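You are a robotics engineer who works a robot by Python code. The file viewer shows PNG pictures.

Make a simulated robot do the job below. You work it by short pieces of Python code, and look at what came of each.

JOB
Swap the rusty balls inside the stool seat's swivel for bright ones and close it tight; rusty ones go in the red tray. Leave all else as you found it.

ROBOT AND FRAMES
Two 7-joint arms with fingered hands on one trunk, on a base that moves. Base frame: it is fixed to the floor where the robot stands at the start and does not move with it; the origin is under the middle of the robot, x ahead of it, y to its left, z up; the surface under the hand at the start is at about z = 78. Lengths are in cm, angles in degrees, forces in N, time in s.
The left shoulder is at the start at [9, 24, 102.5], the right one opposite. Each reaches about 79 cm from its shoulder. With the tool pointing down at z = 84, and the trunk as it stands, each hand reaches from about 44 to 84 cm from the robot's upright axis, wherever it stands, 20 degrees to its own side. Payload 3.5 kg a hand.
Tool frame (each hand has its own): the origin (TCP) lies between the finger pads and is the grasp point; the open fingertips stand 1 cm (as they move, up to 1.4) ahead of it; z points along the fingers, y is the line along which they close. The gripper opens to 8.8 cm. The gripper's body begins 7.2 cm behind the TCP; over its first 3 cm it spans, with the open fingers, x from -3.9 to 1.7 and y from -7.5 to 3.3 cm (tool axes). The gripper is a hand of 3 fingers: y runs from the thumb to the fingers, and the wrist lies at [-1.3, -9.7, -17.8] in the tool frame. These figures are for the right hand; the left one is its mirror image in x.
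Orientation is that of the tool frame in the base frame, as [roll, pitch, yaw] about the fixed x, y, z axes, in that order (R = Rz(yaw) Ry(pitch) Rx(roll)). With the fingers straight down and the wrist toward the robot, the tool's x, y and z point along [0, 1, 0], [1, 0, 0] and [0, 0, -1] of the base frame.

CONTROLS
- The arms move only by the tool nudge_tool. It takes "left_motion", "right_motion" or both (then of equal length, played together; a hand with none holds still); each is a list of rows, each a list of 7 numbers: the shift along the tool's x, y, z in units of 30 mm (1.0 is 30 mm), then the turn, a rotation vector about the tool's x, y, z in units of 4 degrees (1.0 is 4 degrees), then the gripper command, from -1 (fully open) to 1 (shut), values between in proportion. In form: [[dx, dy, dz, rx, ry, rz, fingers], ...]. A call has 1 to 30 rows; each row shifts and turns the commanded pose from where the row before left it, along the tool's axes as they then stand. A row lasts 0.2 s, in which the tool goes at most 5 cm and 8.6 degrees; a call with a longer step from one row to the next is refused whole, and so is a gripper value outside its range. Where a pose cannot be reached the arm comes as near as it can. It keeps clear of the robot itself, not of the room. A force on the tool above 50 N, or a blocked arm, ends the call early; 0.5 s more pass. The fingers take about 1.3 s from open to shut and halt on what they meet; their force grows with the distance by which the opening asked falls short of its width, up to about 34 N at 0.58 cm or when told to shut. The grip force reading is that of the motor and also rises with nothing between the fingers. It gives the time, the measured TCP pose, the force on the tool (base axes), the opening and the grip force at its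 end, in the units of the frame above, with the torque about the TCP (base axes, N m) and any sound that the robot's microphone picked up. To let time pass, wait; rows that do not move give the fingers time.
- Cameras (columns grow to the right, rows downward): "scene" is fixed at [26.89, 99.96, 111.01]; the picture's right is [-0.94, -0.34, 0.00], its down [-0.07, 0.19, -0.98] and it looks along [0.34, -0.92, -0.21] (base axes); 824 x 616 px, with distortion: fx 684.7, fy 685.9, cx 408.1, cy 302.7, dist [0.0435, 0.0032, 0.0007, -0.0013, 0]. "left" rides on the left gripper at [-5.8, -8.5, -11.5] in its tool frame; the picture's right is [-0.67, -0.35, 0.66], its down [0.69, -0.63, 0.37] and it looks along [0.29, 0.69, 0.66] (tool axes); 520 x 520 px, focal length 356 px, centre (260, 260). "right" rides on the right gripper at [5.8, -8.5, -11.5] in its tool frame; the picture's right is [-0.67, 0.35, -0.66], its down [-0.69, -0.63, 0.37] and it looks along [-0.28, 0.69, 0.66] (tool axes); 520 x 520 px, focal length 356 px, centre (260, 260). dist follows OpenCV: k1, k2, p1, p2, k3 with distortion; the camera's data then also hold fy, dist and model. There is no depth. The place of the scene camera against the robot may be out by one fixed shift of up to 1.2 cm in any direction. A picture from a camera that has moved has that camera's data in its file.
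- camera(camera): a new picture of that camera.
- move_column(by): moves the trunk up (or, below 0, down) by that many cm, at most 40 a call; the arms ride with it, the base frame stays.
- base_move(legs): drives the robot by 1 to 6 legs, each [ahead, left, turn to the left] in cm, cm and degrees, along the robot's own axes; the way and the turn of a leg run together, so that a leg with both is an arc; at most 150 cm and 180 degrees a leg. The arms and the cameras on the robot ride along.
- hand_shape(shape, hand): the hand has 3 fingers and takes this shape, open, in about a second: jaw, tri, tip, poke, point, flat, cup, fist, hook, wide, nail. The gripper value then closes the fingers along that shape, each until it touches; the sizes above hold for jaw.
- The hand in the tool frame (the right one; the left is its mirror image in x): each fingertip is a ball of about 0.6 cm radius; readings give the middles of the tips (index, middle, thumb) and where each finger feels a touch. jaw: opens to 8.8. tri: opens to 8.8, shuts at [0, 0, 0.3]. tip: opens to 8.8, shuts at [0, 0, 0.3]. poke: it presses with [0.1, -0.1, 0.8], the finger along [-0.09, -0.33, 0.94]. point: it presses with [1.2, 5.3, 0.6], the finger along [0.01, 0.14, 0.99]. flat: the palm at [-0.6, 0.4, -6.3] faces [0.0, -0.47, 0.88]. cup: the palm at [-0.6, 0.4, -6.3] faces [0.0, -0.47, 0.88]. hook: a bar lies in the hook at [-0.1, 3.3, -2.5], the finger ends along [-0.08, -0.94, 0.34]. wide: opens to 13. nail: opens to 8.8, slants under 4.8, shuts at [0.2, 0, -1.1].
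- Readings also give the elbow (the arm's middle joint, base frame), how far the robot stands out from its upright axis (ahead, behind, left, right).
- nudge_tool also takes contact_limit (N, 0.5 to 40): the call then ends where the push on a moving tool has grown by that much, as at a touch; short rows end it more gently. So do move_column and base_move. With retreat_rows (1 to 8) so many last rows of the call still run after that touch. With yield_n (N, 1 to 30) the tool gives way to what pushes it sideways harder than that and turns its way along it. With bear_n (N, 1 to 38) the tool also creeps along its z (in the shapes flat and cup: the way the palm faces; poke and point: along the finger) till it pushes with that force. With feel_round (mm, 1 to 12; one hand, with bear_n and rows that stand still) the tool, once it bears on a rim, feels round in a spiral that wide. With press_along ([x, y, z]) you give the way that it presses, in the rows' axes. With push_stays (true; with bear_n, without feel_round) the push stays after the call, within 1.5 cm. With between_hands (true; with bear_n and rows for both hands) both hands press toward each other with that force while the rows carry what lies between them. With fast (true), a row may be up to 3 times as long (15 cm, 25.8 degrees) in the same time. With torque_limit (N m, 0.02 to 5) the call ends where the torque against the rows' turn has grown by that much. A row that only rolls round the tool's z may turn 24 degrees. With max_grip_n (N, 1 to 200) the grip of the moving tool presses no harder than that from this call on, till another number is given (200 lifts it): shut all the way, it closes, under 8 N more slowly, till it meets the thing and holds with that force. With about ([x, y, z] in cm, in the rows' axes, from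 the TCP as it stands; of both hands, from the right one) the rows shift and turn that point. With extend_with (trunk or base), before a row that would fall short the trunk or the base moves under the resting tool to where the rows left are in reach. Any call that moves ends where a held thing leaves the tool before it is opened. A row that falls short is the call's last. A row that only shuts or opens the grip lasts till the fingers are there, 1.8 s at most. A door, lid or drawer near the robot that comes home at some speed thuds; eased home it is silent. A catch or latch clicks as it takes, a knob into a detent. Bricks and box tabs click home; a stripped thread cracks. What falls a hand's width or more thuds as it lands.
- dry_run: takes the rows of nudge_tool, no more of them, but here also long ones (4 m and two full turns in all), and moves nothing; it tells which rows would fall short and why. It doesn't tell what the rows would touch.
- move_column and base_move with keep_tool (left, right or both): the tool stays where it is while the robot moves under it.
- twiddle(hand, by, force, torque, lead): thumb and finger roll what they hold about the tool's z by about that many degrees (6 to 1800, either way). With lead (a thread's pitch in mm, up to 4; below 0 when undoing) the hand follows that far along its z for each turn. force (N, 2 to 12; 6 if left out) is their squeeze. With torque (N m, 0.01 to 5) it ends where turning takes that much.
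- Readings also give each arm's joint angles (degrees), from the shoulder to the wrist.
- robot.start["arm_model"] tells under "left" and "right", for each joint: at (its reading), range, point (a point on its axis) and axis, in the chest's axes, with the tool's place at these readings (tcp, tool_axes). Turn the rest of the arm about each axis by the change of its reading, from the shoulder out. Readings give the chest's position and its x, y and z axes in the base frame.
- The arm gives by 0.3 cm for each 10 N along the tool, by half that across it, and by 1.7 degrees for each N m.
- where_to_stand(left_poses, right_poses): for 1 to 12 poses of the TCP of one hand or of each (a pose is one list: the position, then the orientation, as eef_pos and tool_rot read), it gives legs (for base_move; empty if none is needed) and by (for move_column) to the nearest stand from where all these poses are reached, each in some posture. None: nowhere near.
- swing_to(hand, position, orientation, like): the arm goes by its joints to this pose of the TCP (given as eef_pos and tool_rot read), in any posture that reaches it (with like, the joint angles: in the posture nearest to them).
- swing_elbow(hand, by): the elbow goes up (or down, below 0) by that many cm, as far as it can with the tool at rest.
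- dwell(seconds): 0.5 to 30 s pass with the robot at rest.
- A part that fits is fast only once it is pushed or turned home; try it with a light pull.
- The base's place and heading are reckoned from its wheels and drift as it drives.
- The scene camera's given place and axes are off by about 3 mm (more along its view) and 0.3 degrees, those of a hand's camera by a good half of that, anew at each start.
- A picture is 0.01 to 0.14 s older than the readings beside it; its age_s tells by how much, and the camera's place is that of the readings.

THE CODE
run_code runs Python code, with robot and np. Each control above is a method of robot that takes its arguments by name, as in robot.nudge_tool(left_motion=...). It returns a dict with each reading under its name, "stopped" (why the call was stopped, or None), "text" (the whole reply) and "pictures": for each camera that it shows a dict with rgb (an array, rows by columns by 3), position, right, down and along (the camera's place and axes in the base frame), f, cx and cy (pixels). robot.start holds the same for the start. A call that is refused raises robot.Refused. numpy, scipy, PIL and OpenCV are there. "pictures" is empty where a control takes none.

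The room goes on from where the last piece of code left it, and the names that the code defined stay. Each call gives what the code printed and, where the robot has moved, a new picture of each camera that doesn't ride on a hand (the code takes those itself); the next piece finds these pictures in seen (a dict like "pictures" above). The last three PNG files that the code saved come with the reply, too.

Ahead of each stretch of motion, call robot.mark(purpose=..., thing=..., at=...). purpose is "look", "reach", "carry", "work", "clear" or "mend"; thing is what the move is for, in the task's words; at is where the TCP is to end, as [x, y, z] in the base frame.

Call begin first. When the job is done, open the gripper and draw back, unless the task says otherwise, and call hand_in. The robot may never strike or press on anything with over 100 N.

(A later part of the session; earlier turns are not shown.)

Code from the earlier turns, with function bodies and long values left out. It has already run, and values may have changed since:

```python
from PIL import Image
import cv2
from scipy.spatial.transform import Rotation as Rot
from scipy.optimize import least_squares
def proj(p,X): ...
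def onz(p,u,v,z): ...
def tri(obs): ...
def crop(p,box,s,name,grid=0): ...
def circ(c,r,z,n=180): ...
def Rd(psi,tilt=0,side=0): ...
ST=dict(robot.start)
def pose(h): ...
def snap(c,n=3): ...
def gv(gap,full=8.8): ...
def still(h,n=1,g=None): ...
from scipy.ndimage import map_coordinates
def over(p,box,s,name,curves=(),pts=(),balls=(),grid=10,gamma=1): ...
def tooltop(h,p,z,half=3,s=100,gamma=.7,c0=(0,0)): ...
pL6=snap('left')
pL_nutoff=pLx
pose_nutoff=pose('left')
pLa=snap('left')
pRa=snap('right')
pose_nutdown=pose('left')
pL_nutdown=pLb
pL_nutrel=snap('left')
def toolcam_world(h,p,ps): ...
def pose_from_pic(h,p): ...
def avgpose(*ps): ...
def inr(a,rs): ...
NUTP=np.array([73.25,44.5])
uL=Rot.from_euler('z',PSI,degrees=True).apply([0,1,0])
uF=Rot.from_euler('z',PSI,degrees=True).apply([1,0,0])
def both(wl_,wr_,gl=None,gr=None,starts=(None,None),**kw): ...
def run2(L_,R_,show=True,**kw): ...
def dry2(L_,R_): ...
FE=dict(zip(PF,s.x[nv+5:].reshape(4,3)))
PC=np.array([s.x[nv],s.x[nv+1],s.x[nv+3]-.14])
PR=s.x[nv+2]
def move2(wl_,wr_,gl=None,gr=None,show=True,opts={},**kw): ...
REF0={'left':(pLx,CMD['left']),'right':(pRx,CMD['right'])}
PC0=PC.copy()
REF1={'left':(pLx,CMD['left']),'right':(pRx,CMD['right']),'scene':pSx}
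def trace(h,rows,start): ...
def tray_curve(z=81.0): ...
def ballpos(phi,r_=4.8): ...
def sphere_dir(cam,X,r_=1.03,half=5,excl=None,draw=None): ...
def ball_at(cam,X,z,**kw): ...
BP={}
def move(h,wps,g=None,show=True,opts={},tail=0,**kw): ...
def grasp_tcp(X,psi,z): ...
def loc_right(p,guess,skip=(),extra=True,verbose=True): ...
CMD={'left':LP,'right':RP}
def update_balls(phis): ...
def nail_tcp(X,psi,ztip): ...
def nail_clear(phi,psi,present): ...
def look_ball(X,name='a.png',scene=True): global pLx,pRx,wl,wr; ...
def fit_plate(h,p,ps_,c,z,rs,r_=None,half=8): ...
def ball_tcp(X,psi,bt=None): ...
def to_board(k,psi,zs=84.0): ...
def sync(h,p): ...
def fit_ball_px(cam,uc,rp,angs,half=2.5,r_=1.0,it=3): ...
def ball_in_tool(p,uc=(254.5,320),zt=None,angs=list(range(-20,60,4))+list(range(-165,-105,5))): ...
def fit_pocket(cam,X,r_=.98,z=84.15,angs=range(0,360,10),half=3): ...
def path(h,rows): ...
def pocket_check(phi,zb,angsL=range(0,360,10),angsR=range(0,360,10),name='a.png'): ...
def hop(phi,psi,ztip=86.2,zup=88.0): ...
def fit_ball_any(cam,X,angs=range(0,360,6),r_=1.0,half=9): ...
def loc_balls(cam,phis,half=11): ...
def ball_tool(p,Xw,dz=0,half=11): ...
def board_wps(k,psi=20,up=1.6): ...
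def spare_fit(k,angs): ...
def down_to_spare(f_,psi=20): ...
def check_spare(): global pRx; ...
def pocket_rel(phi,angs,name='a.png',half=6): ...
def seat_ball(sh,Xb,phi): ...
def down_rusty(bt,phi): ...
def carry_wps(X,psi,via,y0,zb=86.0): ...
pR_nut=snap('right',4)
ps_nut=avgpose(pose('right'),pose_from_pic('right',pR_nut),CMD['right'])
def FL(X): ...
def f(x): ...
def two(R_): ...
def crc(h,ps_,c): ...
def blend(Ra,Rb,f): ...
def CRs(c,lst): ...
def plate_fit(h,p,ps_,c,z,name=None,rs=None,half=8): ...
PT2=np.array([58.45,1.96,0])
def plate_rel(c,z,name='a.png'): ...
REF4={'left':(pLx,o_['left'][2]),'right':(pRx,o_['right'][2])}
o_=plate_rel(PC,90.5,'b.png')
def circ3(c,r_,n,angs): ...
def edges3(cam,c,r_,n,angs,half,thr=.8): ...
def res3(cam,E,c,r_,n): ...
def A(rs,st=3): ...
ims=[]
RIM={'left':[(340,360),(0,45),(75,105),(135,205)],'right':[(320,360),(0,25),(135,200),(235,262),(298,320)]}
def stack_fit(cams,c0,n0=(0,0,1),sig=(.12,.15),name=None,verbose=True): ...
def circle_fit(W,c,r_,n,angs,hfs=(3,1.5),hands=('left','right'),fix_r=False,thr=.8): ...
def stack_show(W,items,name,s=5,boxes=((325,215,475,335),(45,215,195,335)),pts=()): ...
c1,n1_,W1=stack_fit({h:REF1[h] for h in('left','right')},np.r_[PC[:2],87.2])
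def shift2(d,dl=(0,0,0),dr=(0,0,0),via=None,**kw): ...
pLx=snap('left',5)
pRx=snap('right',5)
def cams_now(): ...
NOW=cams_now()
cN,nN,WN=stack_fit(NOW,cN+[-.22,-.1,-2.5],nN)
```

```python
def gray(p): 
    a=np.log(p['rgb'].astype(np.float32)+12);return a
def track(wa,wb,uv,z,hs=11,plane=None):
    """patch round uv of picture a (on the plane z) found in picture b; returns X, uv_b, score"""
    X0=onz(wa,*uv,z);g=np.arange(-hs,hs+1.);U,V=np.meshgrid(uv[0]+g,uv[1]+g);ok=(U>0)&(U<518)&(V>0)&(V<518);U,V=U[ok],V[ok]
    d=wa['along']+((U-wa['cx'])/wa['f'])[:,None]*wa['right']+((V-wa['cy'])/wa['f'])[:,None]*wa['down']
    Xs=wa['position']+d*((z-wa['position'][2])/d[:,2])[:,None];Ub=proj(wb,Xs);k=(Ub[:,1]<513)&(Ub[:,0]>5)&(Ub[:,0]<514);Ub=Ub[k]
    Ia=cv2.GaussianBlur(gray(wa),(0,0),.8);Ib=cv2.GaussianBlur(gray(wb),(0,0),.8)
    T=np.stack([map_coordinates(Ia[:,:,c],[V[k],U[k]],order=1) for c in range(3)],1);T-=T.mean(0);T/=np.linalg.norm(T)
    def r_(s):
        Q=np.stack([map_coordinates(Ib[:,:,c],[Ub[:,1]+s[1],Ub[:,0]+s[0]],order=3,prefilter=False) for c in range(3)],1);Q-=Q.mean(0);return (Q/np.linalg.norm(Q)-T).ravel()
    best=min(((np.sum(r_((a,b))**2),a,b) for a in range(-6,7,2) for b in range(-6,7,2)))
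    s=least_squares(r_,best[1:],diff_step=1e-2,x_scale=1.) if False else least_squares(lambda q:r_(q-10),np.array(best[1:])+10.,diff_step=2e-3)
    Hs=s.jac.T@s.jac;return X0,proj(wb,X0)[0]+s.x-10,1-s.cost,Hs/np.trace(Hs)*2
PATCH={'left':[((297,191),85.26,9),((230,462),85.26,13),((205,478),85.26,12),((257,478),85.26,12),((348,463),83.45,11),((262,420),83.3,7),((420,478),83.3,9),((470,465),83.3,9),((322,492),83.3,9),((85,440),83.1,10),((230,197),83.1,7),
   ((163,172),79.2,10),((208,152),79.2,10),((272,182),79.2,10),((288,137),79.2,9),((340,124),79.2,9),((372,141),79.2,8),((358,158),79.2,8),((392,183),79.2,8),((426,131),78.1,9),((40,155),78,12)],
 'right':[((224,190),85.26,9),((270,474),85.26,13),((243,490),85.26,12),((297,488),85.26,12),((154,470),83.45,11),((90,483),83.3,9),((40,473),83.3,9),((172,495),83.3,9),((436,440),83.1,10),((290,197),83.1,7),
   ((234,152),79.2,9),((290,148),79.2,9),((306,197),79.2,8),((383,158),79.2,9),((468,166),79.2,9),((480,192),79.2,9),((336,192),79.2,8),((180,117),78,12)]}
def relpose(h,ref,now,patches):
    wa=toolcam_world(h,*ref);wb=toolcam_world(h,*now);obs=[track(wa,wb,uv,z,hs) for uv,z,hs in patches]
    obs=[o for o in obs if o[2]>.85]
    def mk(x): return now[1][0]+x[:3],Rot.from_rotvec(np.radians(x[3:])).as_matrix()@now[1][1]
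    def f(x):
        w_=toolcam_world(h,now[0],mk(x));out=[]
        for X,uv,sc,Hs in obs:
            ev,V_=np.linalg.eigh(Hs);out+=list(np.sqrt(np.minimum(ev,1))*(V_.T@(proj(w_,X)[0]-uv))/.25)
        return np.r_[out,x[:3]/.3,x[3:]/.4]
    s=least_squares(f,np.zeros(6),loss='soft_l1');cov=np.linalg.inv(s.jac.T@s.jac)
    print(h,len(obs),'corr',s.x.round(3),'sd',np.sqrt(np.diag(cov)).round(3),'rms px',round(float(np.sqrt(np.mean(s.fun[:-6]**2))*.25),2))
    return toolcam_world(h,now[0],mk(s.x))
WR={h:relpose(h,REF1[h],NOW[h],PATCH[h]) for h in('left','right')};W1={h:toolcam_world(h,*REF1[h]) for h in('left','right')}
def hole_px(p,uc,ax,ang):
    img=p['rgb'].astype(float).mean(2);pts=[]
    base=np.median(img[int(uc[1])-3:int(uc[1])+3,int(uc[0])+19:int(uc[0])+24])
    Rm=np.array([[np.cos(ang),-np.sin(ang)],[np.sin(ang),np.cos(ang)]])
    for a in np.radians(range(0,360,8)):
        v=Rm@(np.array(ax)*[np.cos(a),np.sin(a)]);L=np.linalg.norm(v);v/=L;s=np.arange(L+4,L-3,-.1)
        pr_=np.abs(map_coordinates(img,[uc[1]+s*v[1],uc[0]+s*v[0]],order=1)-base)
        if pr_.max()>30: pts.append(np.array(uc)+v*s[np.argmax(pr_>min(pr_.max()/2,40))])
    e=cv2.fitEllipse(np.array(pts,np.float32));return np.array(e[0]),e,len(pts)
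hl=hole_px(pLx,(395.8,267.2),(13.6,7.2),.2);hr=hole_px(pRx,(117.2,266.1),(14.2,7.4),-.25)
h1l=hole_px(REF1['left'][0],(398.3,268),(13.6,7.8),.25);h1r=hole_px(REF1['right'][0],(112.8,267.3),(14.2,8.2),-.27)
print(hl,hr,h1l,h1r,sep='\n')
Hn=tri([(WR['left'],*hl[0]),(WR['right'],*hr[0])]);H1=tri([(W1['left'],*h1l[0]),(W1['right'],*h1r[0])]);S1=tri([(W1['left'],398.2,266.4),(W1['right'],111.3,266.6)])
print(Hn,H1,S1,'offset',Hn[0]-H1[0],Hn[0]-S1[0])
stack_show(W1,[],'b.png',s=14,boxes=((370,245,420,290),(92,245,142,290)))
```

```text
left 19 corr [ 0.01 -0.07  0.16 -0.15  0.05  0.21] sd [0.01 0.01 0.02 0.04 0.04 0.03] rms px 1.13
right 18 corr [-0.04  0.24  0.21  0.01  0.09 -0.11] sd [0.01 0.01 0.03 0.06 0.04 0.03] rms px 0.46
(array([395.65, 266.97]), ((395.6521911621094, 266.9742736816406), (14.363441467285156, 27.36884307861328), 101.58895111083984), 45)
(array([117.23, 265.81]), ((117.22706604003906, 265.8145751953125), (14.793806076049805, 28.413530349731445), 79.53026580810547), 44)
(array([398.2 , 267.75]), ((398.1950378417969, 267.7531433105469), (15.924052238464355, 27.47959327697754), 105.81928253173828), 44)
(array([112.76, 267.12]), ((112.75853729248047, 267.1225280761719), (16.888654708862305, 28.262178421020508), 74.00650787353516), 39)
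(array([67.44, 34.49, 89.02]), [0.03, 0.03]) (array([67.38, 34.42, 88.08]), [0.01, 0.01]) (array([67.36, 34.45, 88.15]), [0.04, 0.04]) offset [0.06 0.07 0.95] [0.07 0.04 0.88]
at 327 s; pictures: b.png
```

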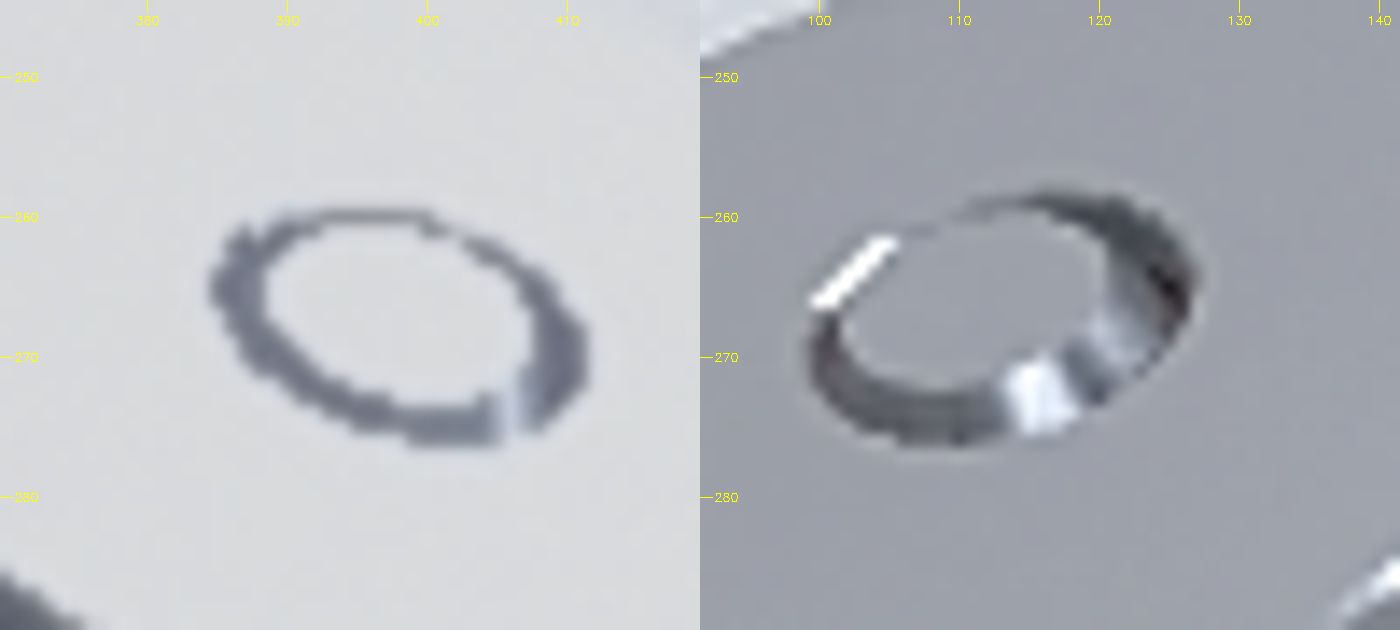

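```python
r=shift2([-.06,-.05,-.6],v=.25)
pLx=snap('left',5);pRx=snap('right',5);NOW=cams_now()
WR={h:relpose(h,REF1[h],NOW[h],PATCH[h]) for h in('left','right')}
hl=hole_px(pLx,(395.8,267.2),(13.6,7.2),.2);hr=hole_px(pRx,(117.2,266.1),(14.2,7.4),-.25);print(hl,hr)
Hn=tri([(WR['left'],*hl[0]),(WR['right'],*hr[0])]);print(Hn,'offset',Hn[0]-S1[0])
stack_show(WR,[(S1[0],.38,(0,0,1))],'b.png',s=14,boxes=((370,245,420,290),(92,245,142,290)))
```

```text
t 328.5 stopped: None
  left [68.34, 40.05, 86.35] [179.9, 45.2, 79.9] F [1.1, 2.7, -1.9] T [0.0, -0.01, 0.01] gap 3.96 grip 0.1 
     tips [[0.01, 2.63, 0.4], [0.67, -0.37, -3.88], [0.02, -2.71, 0.17]] q [66.3, 87.0, -56.9, 130.1, 59.7, -35.1, 109.8] elb [49.85, 81.49, 103.82]
  right [66.17, 28.56, 86.43] [-180.0, -44.8, 79.1] F [-0.2, -1.3, -2.2] T [0.04, 0.01, 0.0] gap 3.93 grip 0.0 
     tips [[0.03, 2.56, 0.31], [-0.73, -0.23, -3.85], [-0.09, -2.73, 0.32]] q [71.1, 46.2, -51.0, 121.4, 58.3, -71.3, 120.8] elb [41.54, -7.89, 91.95]
  > left_touch: [[-0.17, 2.79, -0.2], -, [-0.5, -2.85, -0.47]]
  > right_touch: [[0.25, 2.83, -0.15], -, [0.37, -2.82, -0.55]]
  > left joints allow a turn about the tool's z of: [360.0, -120.0]
  > right joints allow a turn about the tool's z of: [50.0, -350.0]
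left 21 corr [ 0.06 -0.11  0.15 -0.13  0.07  0.26] sd [0.01 0.01 0.02 0.04 0.04 0.02] rms px 0.5
right 18 corr [-0.01  0.33  0.22  0.02  0.21 -0.07] sd [0.01 0.01 0.02 0.06 0.03 0.02] rms px 0.24
(array([395.24, 266.86]), ((395.2449951171875, 266.8581848144531), (15.07736873626709, 27.462757110595703), 102.51531982421875), 32) (array([116.67, 267.29]), ((116.6681900024414, 267.2920837402344), (15.142143249511719, 28.36943244934082), 77.73212432861328), 45)
(array([67.38, 34.5 , 88.4 ]), [0.03, 0.03]) offset [0.02 0.05 0.25]
at 328 s; pictures: scene, b.png
```

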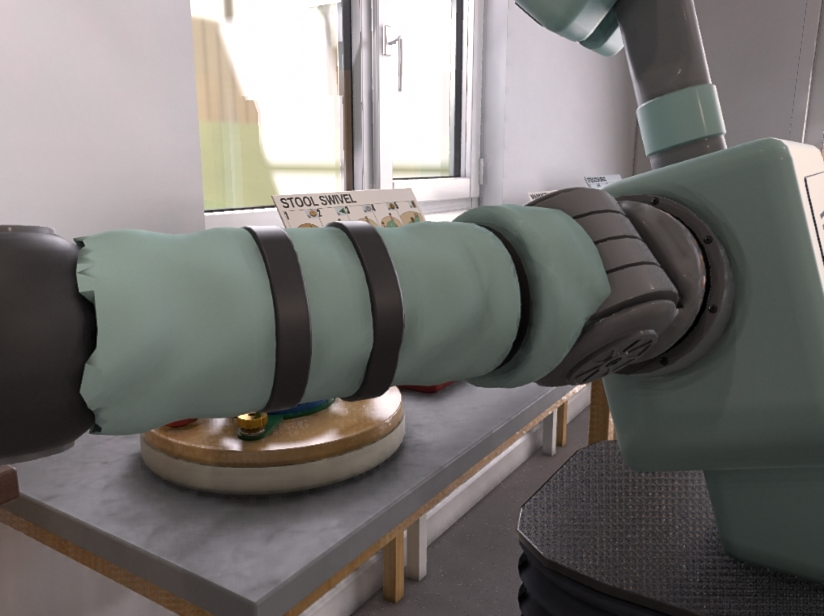

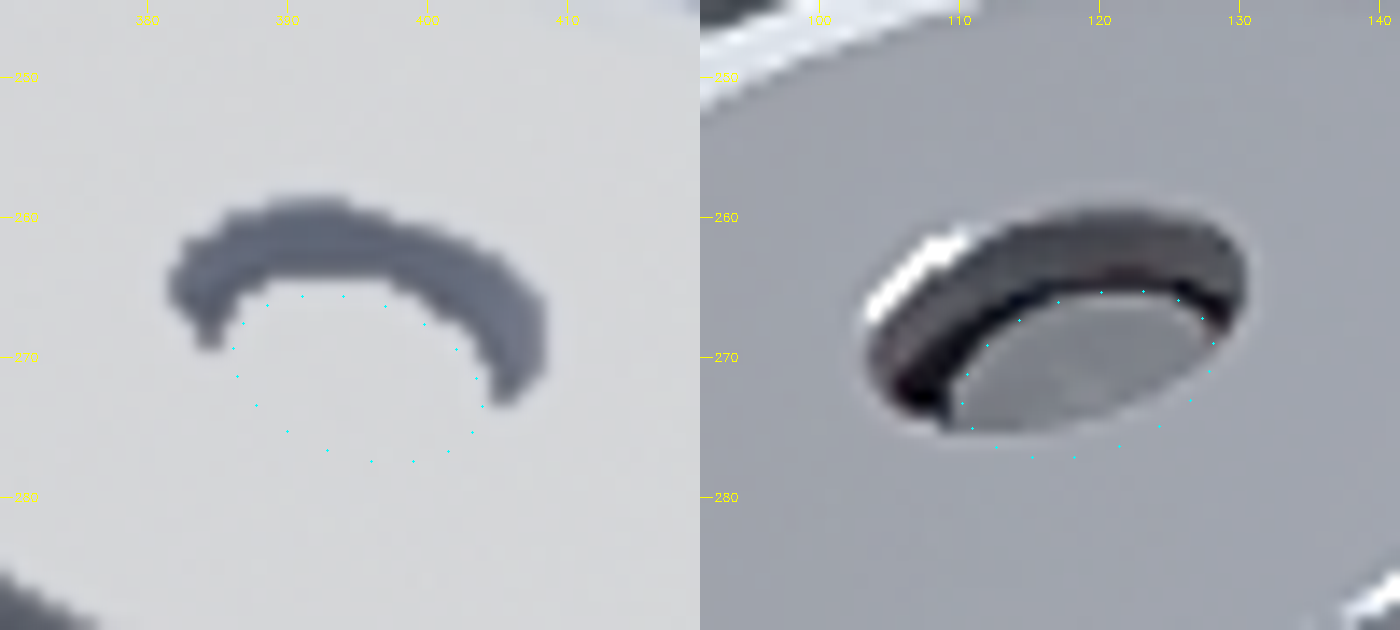

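```python
wl_=[(CMD['left'][0]+[.01,-.05,-.3],CMD['left'][1]),(CMD['left'][0]+[.01,-.05,-1.3],CMD['left'][1])];wr_=[(CMD['right'][0]+[.01,-.05,-.3],CMD['right'][1]),(CMD['right'][0]+[.01,-.05,-1.3],CMD['right'][1])]
L_,R_=both(wl_,wr_,starts=(CMD['left'],CMD['right']),v=.25,rnd=.1)
r=run2(L_+still('left',2),R_+still('right',2));CMD['left']=wl_[-1];CMD['right']=wr_[-1]
print(ST['left_mean force'],ST['right_mean force'])
pLx=snap('left',4);pRx=snap('right',4);NOW=cams_now()
WR={h:relpose(h,REF1[h],NOW[h],PATCH[h]) for h in('left','right')}
cN,nN,WN=stack_fit(NOW,np.r_[PC[:2],86.05],nN*[.6,.6,1])
Image.fromarray(np.vstack([np.hstack([pLx['rgb'],pRx['rgb']]),two(REF0)])).save('a.png')
stack_show(WN,[],'b.png')
```

```text
t 330.5 stopped: None
  left [68.32, 39.91, 85.11] [-179.9, 45.2, 79.9] F [1.6, 4.0, 0.0] T [-0.01, -0.01, 0.03] gap 3.98 grip 0.1 
     tips [[0.05, 2.58, 0.33], [0.67, -0.37, -3.88], [0.01, -2.58, 0.2]] q [64.1, 85.5, -56.7, 129.6, 56.5, -35.0, 110.9] elb [49.92, 81.36, 102.38]
  right [66.24, 28.56, 85.2] [179.7, -44.7, 79.5] F [-1.2, -2.9, -2.2] T [0.02, 0.04, 0.03] gap 3.89 grip 0.2 
     tips [[0.02, 2.53, 0.3], [-0.73, -0.23, -3.85], [-0.12, -2.76, 0.29]] q [69.3, 45.7, -51.6, 120.9, 56.0, -70.0, 119.8] elb [41.07, -7.79, 91.03]
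  > left_touch: [[-0.23, 2.92, -0.28], -, [-0.04, -2.88, 0.08]]
  > right_touch: [[0.16, 2.87, -0.19], -, [0.23, -2.85, -0.16]]
  > left joints allow a turn about the tool's z of: [360.0, -120.0]
  > right joints allow a turn about the tool's z of: [50.0, -350.0]
[1.11, 3.55, -1.3] [-0.92, -3.44, -2.0]
left 20 corr [ 0.01 -0.16  0.17 -0.04  0.    0.26] sd [0.01 0.01 0.02 0.05 0.06 0.02] rms px 1.22
right 18 corr [-0.07  0.24  0.26  0.09  0.23 -0.14] sd [0.01 0.01 0.02 0.05 0.04 0.02] rms px 0.58
centre [67.27 34.27 85.91] tilt down toward F,L [0.33 0.21] hand diff [-0.03 -0.17  0.05  0.15 -0.02 -0.  ] rms 0.39
at 331 s; pictures: scene, a.png, b.png
```

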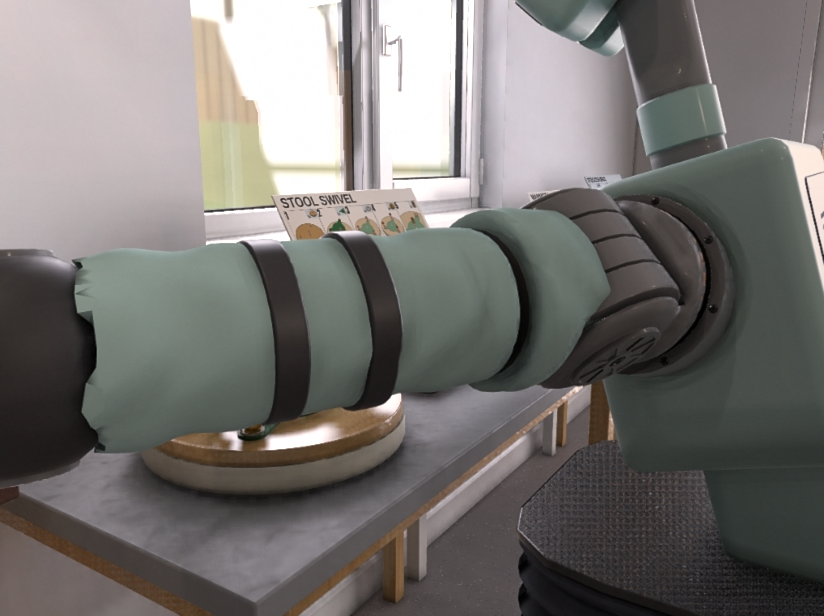

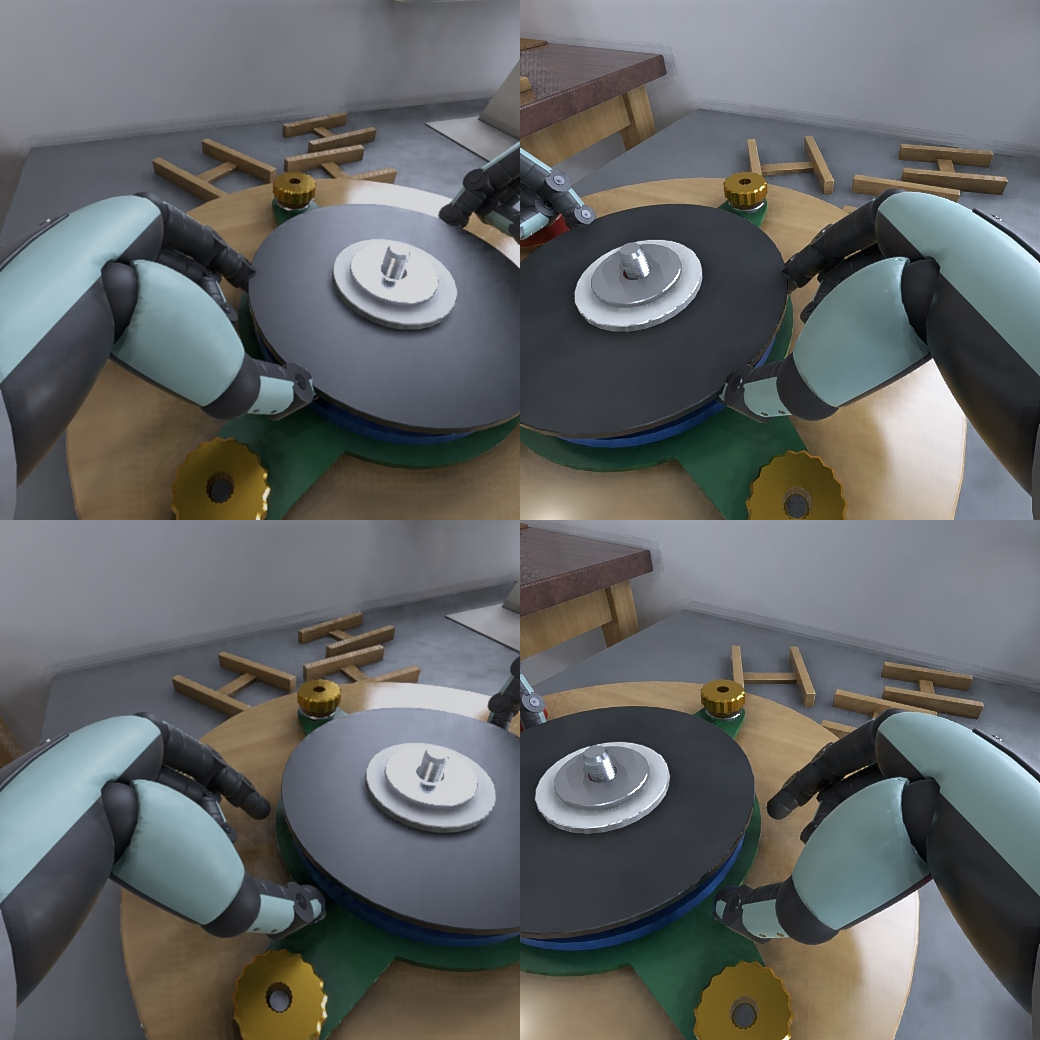

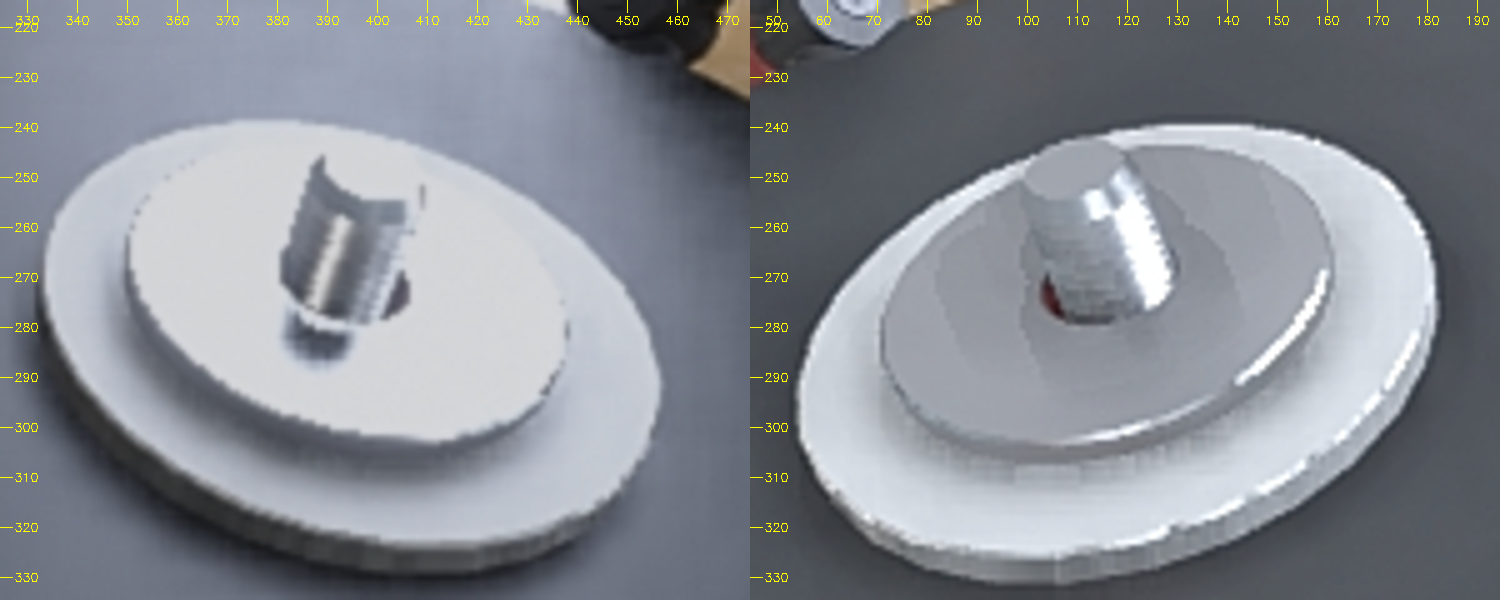

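```python
robot.mark(purpose='clear',thing='top plate',at=[float(x) for x in CMD['right'][0]-uL*1.75])
r=shift2([0,0,0],dl=uL*1.75+[0,0,-.05],dr=-uL*1.75+[0,0,-.1],v=.4)
pLx=snap('left',5);pRx=snap('right',5);NOW=cams_now()
for h in('left','right'): print(h,crc(h,NOW[h][1],PC))
P0={'left':[((319,167),85.26,9),((280,432),85.26,13),((245,455),85.26,12),((318,460),85.26,12),((280,478),85.26,14),((393,437),83.45,11),((470,448),83.3,9),((360,478),83.3,9),((123,420),83.1,10),((260,170),83.1,7),
   ((176,160),79.2,10),((222,136),79.2,10),((301,113),79.2,9),((357,96),79.2,9),((393,115),79.2,8),((380,130),79.2,8),((417,152),79.2,8),((450,97),78.1,9),((56,150),78,12)],
 'right':[((203,166),85.26,9),((224,448),85.26,13),((185,468),85.26,12),((262,465),85.26,12),((224,494),85.26,14),((110,444),83.45,11),((40,454),83.3,9),((135,478),83.3,9),((397,420),83.1,10),((270,172),83.1,7),
   ((216,129),79.2,9),((275,130),79.2,9),((290,182),79.2,8),((366,147),79.2,9),((450,158),79.2,9),((460,188),79.2,9),((318,178),79.2,8),((166,90),78,12)]}
WR={h:relpose(h,REF0[h],NOW[h],P0[h]) for h in('left','right')};W0={h:toolcam_world(h,*REF0[h]) for h in('left','right')}
for nm,W_ in(('ref0',W0),('now',WR)):
    c_=np.r_[PC[:2],85.8]
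    a_=circle_fit(W_,c_,PR,(0,0,1),{h:A(RIM[h]) for h in RIM},hfs=(6,2.5),fix_r=True);print(nm,'plate',a_)
    b_=circle_fit(W_,a_[0]+[0,0,.5],2.72,(0,0,1),{'left':A([(250,360),(0,50)],6),'right':A([(290,360),(0,100)],6)},hfs=(5,2),fix_r=True);print('   white',b_)
Image.fromarray(np.vstack([np.hstack([crop(pLx,(350,205,520,330),4.5,None,10),crop(pRx,(0,205,170,330),4.5,None,10)]),np.hstack([crop(REF0['left'][0],(350,205,520,330),4.5,None,10),crop(REF0['right'][0],(0,205,170,330),4.5,None,10)])])).save('b.png')
Image.fromarray(np.vstack([np.hstack([pLx['rgb'],pRx['rgb']]),two(REF0)])).save('a.png')
```

```text
t 332.9 stopped: None
  left [68.48, 41.51, 85.12] [179.9, 45.1, 79.8] F [0.1, 0.1, 0.4] T [-0.02, 0.03, -0.02] gap 3.92 grip 0.1 
     tips [[0.05, 2.58, 0.33], [0.67, -0.37, -3.88], [0.01, -2.58, 0.2]] q [63.4, 88.7, -57.2, 129.1, 58.1, -30.7, 107.1] elb [48.81, 81.9, 103.74]
  right [65.8, 26.55, 85.13] [179.7, -44.7, 79.5] F [-0.3, -0.4, 0.0] T [0.0, 0.03, 0.01] gap 4.03 grip 0.0 
     tips [[-0.09, 2.57, 0.26], [-0.73, -0.23, -3.85], [0.01, -2.78, 0.32]] q [68.4, 49.6, -51.4, 122.2, 56.7, -66.9, 118.3] elb [39.81, -9.37, 92.01]
  > left joints allow a turn about the tool's z of: [360.0, -120.0]
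  > right joints allow a turn about the tool's z of: [50.0, -350.0]
left [-0.3   7.14 84.89]
right [-0.18  7.65 84.9 ]
left 19 corr [-0.03 -0.1   0.07 -0.05 -0.04  0.11] sd [0.01 0.01 0.03 0.05 0.07 0.02] rms px 1.65
right 17 corr [-0.03  0.14 -0.03 -0.17  0.03 -0.22] sd [0.01 0.01 0.01 0.06 0.03 0.03] rms px 0.82
ref0 plate (array([67.43, 34.33, 85.83]), np.float64(6.575727909808427), 0.7306039750215192, [40, 39])
   white (array([67.38, 34.32, 86.23]), np.float64(2.718884648102477), 0.2423019604357176, [27, 28])
now plate (array([67.33, 34.32, 85.82]), np.float64(6.5685529263291205), 0.5078064324830233, [42, 41])
   white (array([67.27, 34.32, 86.24]), np.float64(2.7192085617188106), 0.4542894709124016, [26, 26])
at 333 s; pictures: scene, b.png, a.png
```

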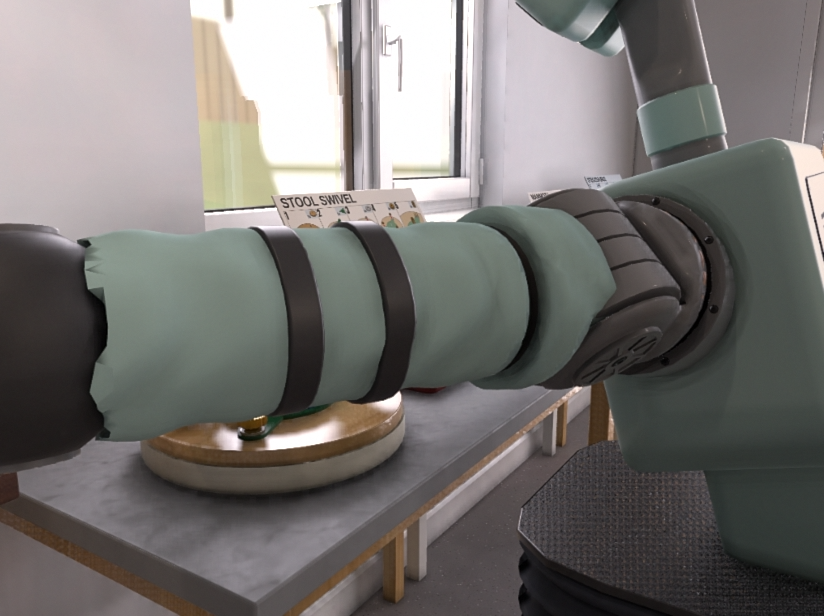

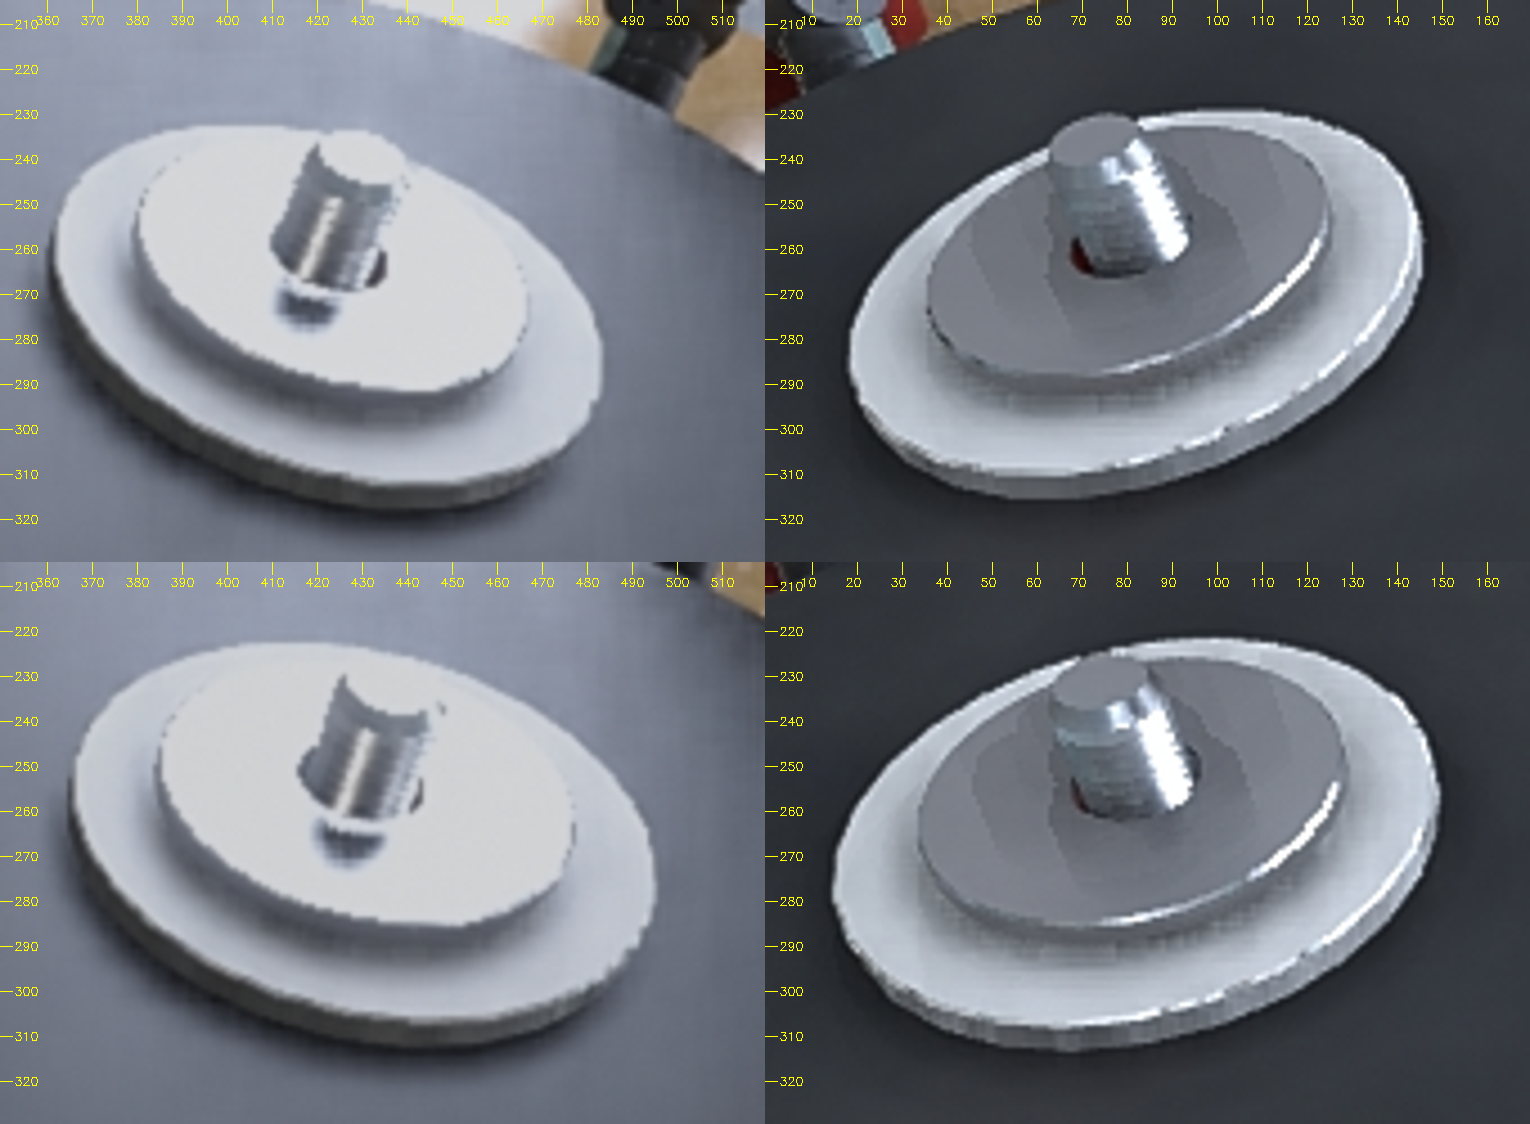

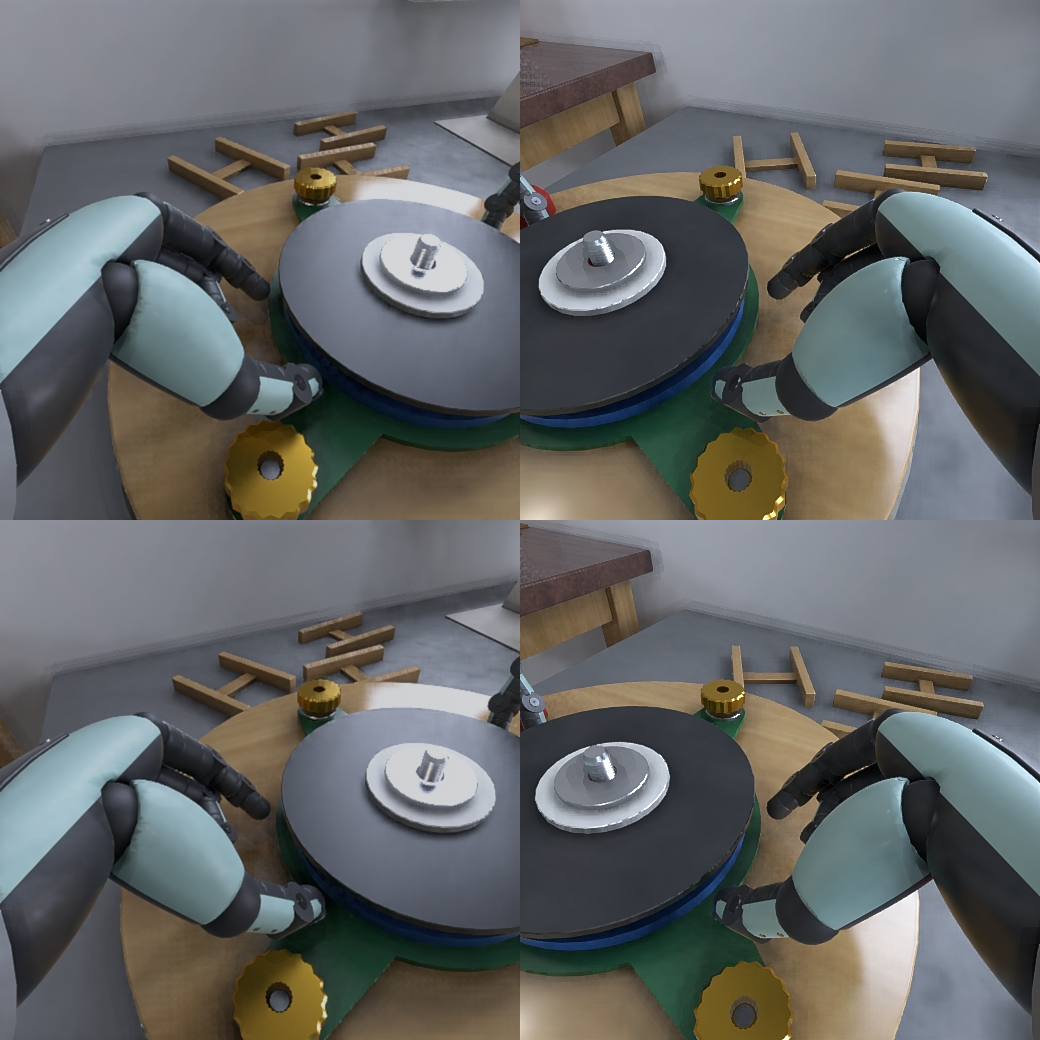

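```python
def ypr(R_): return Rot.from_matrix(R_).as_euler('xyz',degrees=True).round(1)
for n in('pL4','pL5','pL6','pL_nutoff','pLa','pLb','pL_nutdown','pL_nutrel','pLc'):
    t_,R_=pose_from_pic('left',globals()[n]);print(n,t_.round(2),ypr(R_))
for n in('pR5','pR6','pR7','pRa','pRb','pRc'):
    t_,R_=pose_from_pic('right',globals()[n]);print(n,t_.round(2),ypr(R_))
print(pose_nutoff[0],ypr(pose_nutoff[1]),pose_nutdown[0],ypr(pose_nutdown[1]),NUTP)
Image.fromarray(np.vstack([np.hstack([pL_nutoff['rgb'],pLa['rgb'],pRa['rgb']]),np.hstack([pL_nutdown['rgb'],pL_nutrel['rgb'],pL6['rgb']])])).save('a.png')
Image.fromarray(np.hstack([tooltop('left',p_,-.35,half=3,s=80) for p_ in(pL_nutoff,pL_nutdown,pL_nutrel)])).save('b.png')
wn=toolcam_world('right',pR_nut,ps_nut)
def ortho(cam,c,z,half=3,s=100,gamma=.7):
    xs=np.arange(-half,half,1/s);Y,X=np.meshgrid(c[1]-xs,c[0]-xs)
    uv=proj(cam,np.stack([X.ravel(),Y.ravel(),np.full(X.size,z)],1)).astype(np.float32)
    a=cv2.remap((255*(cam['rgb']/255.)**gamma).astype(np.uint8),uv[:,0].reshape(X.shape),uv[:,1].reshape(X.shape),cv2.INTER_CUBIC)
    m=int(half*s);cv2.line(a,(m,0),(m,2*m),(0,255,0),1);cv2.line(a,(0,m),(2*m,m),(0,255,0),1);return a
Image.fromarray(np.hstack([ortho(wn,NUTP,85.0),ortho(toolcam_world('left',pL_nutrel,pose_nutdown),NUTP,85.0)])).save('c.png')
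```

```text
pL4 [67.28 34.49 88.53] [179.6   0.1 145.1]
pL5 [67.41 34.44 88.66] [-179.8    1.2   36.9]
pL6 [67.49 34.37 88.59] [179.7   0.2 124.1]
pL_nutoff [67.29 34.37 88.98] [179.8   0.1 124. ]
pLa [67.38 34.24 90.62] [179.9   0.  123.9]
pLb [73.12 44.59 84.68] [180.    0.3  55.4]
pL_nutdown [73.12 44.59 84.68] [180.    0.3  55.4]
pL_nutrel [73.12 44.6  84.68] [180.    0.3  55.4]
pLc [67.32 34.27 90.  ] [-179.8   -0.2   39.9]
pR5 [58.01 13.91 89.97] [179.9  -0.1 135. ]
pR6 [58.11 13.9  90.02] [179.9   0.1 135.1]
pR7 [58.12 13.88 90.02] [179.9   0.1 135.1]
pRa [57.97 13.87 90.18] [179.8   0.  135.1]
pRb [57.98 13.95 90.02] [179.8   0.  135. ]
pRc [57.97 13.92 90.02] [179.8   0.  135. ]
[67.3  34.21 88.98] [179.7   0.1 123.8] [73.19 44.51 84.62] [179.9   0.5  55.3] [73.25 44.5 ]
at 333 s; pictures: a.png, b.png, c.png
```

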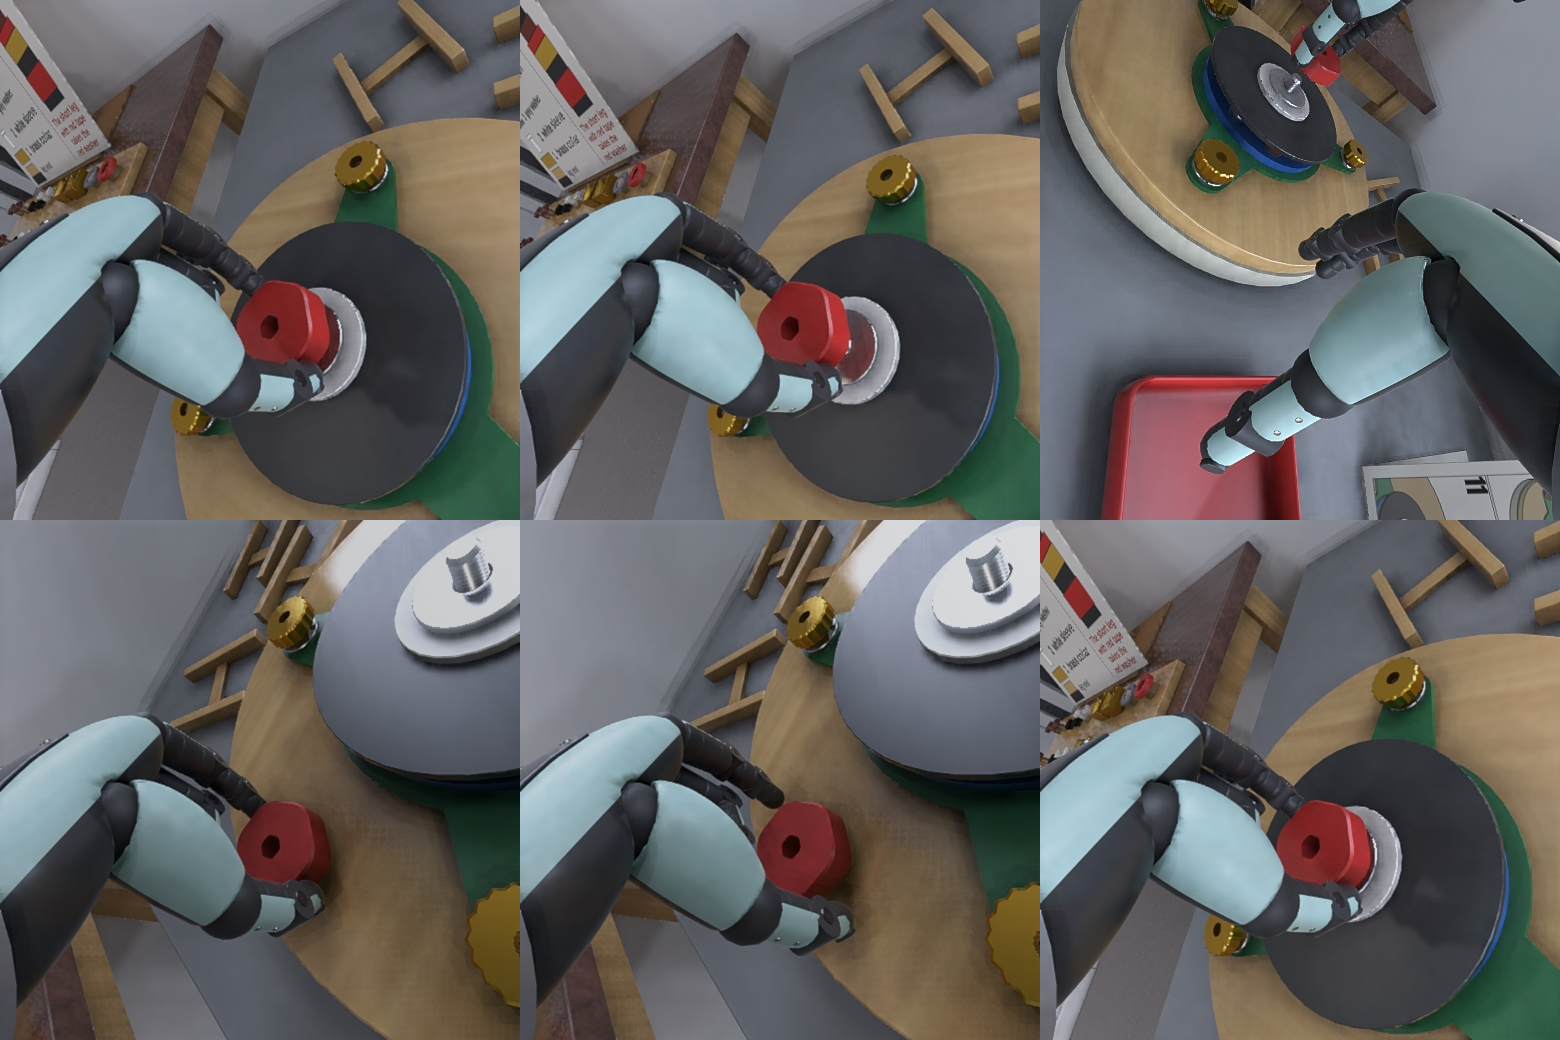

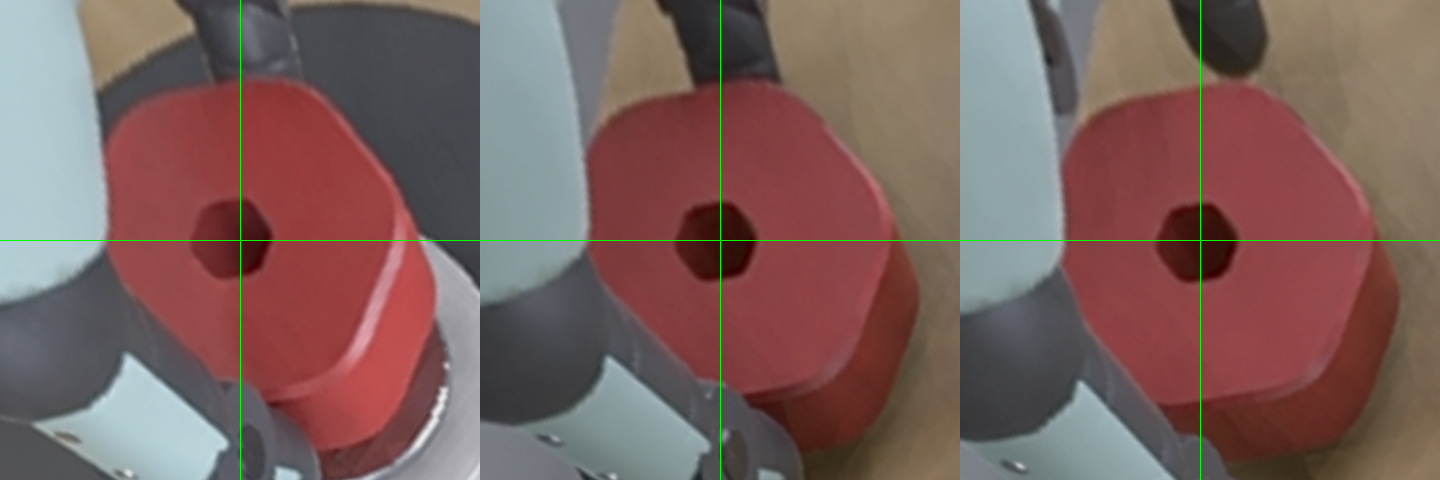

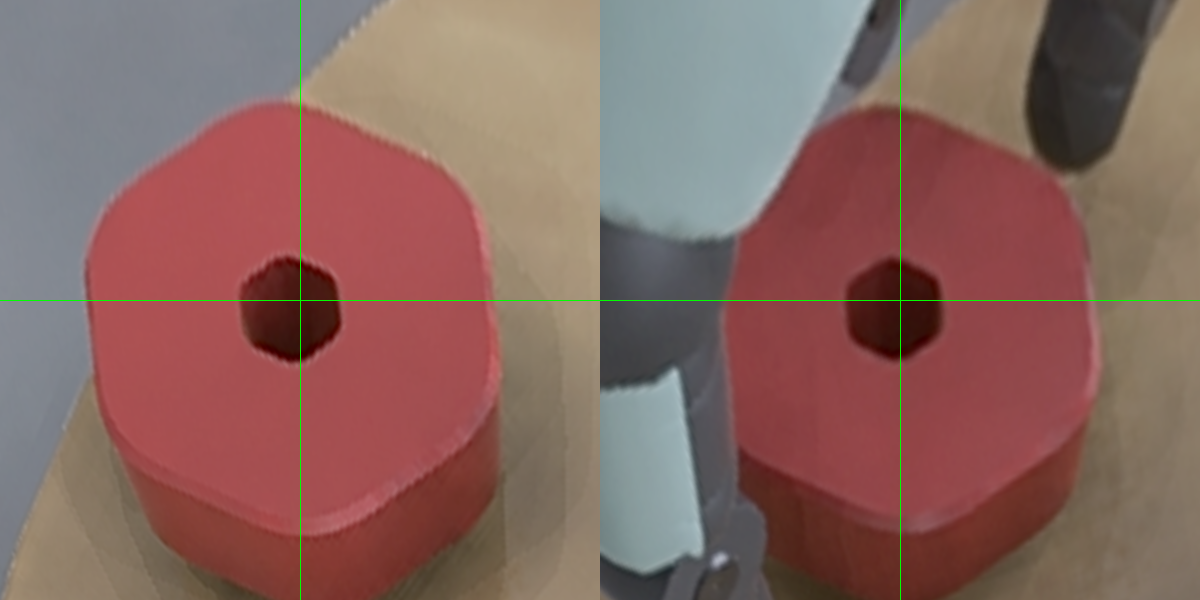

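```python
for h in('left','right'): CMD[h]=(NOW[h][1][0],NOW[h][1][1])
NUT=np.array([73.16,44.57,85.0]);NT=np.array([.02,-.03,-.35])
pl0,Rl0=CMD['left'];pr0,Rr0=CMD['right']
tN=NUT-Rd(35)@NT
wl_=[(pl0+[0,.3,3.2],blend(Rl0,Rd(35),.12)),(tN+[-.3,0,4.2],blend(Rl0,Rd(35),.92)),(tN+[0,0,1.6],Rd(35))]
wr_=[(pr0+[0,-.4,3.0],Rr0),(np.array([62.8,16.5,89.5]),Rr0)]
L_,R_=both(wl_,wr_,gv(5.4),None,starts=(CMD['left'],CMD['right']),v=2.2,w=7.5,rnd=.8,gspan=(.25,.8))
d_=dry2(L_+[[0,0,1.6/3,0,0,0,L_[-1][6]]],R_+still('right',1));print(np.c_[path('left',L_),path('right',R_)].round(1))
```

```text
DRY 13 every row is in reach
left fingertips at the last pose, as now bent (base frame): [[75.4, 45.9, 84.3], [72.5, 44.9, 88.5], [71.1, 43.0, 84.4]]
right fingertips at the last pose, as now bent (base frame): [[65.4, 16.3, 89.2], [61.9, 13.5, 91.7], [60.2, 17.3, 89.2]]
[[68.5 41.7 85.7 65.9 26.6 85.5]
 [68.5 41.8 87.2 65.9 26.4 86.5]
 [68.8 42.1 88.3 65.8 26.1 87.7]
 [69.4 42.5 88.4 65.5 25.1 88.3]
 [70.1 42.9 88.5 65.1 23.8 88.5]
 [70.8 43.3 88.6 64.7 22.5 88.7]
 [71.4 43.7 88.7 64.3 21.2 88.8]
 [72.1 44.1 88.7 63.8 19.8 89. ]
 [72.7 44.4 88.7 63.4 18.5 89.2]
 [73.  44.6 87.8 63.1 17.5 89.4]
 [73.1 44.6 86.7 62.9 16.7 89.5]
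 [73.2 44.6 86.2 62.8 16.5 89.5]]
at 333 s; pictures: scene
```

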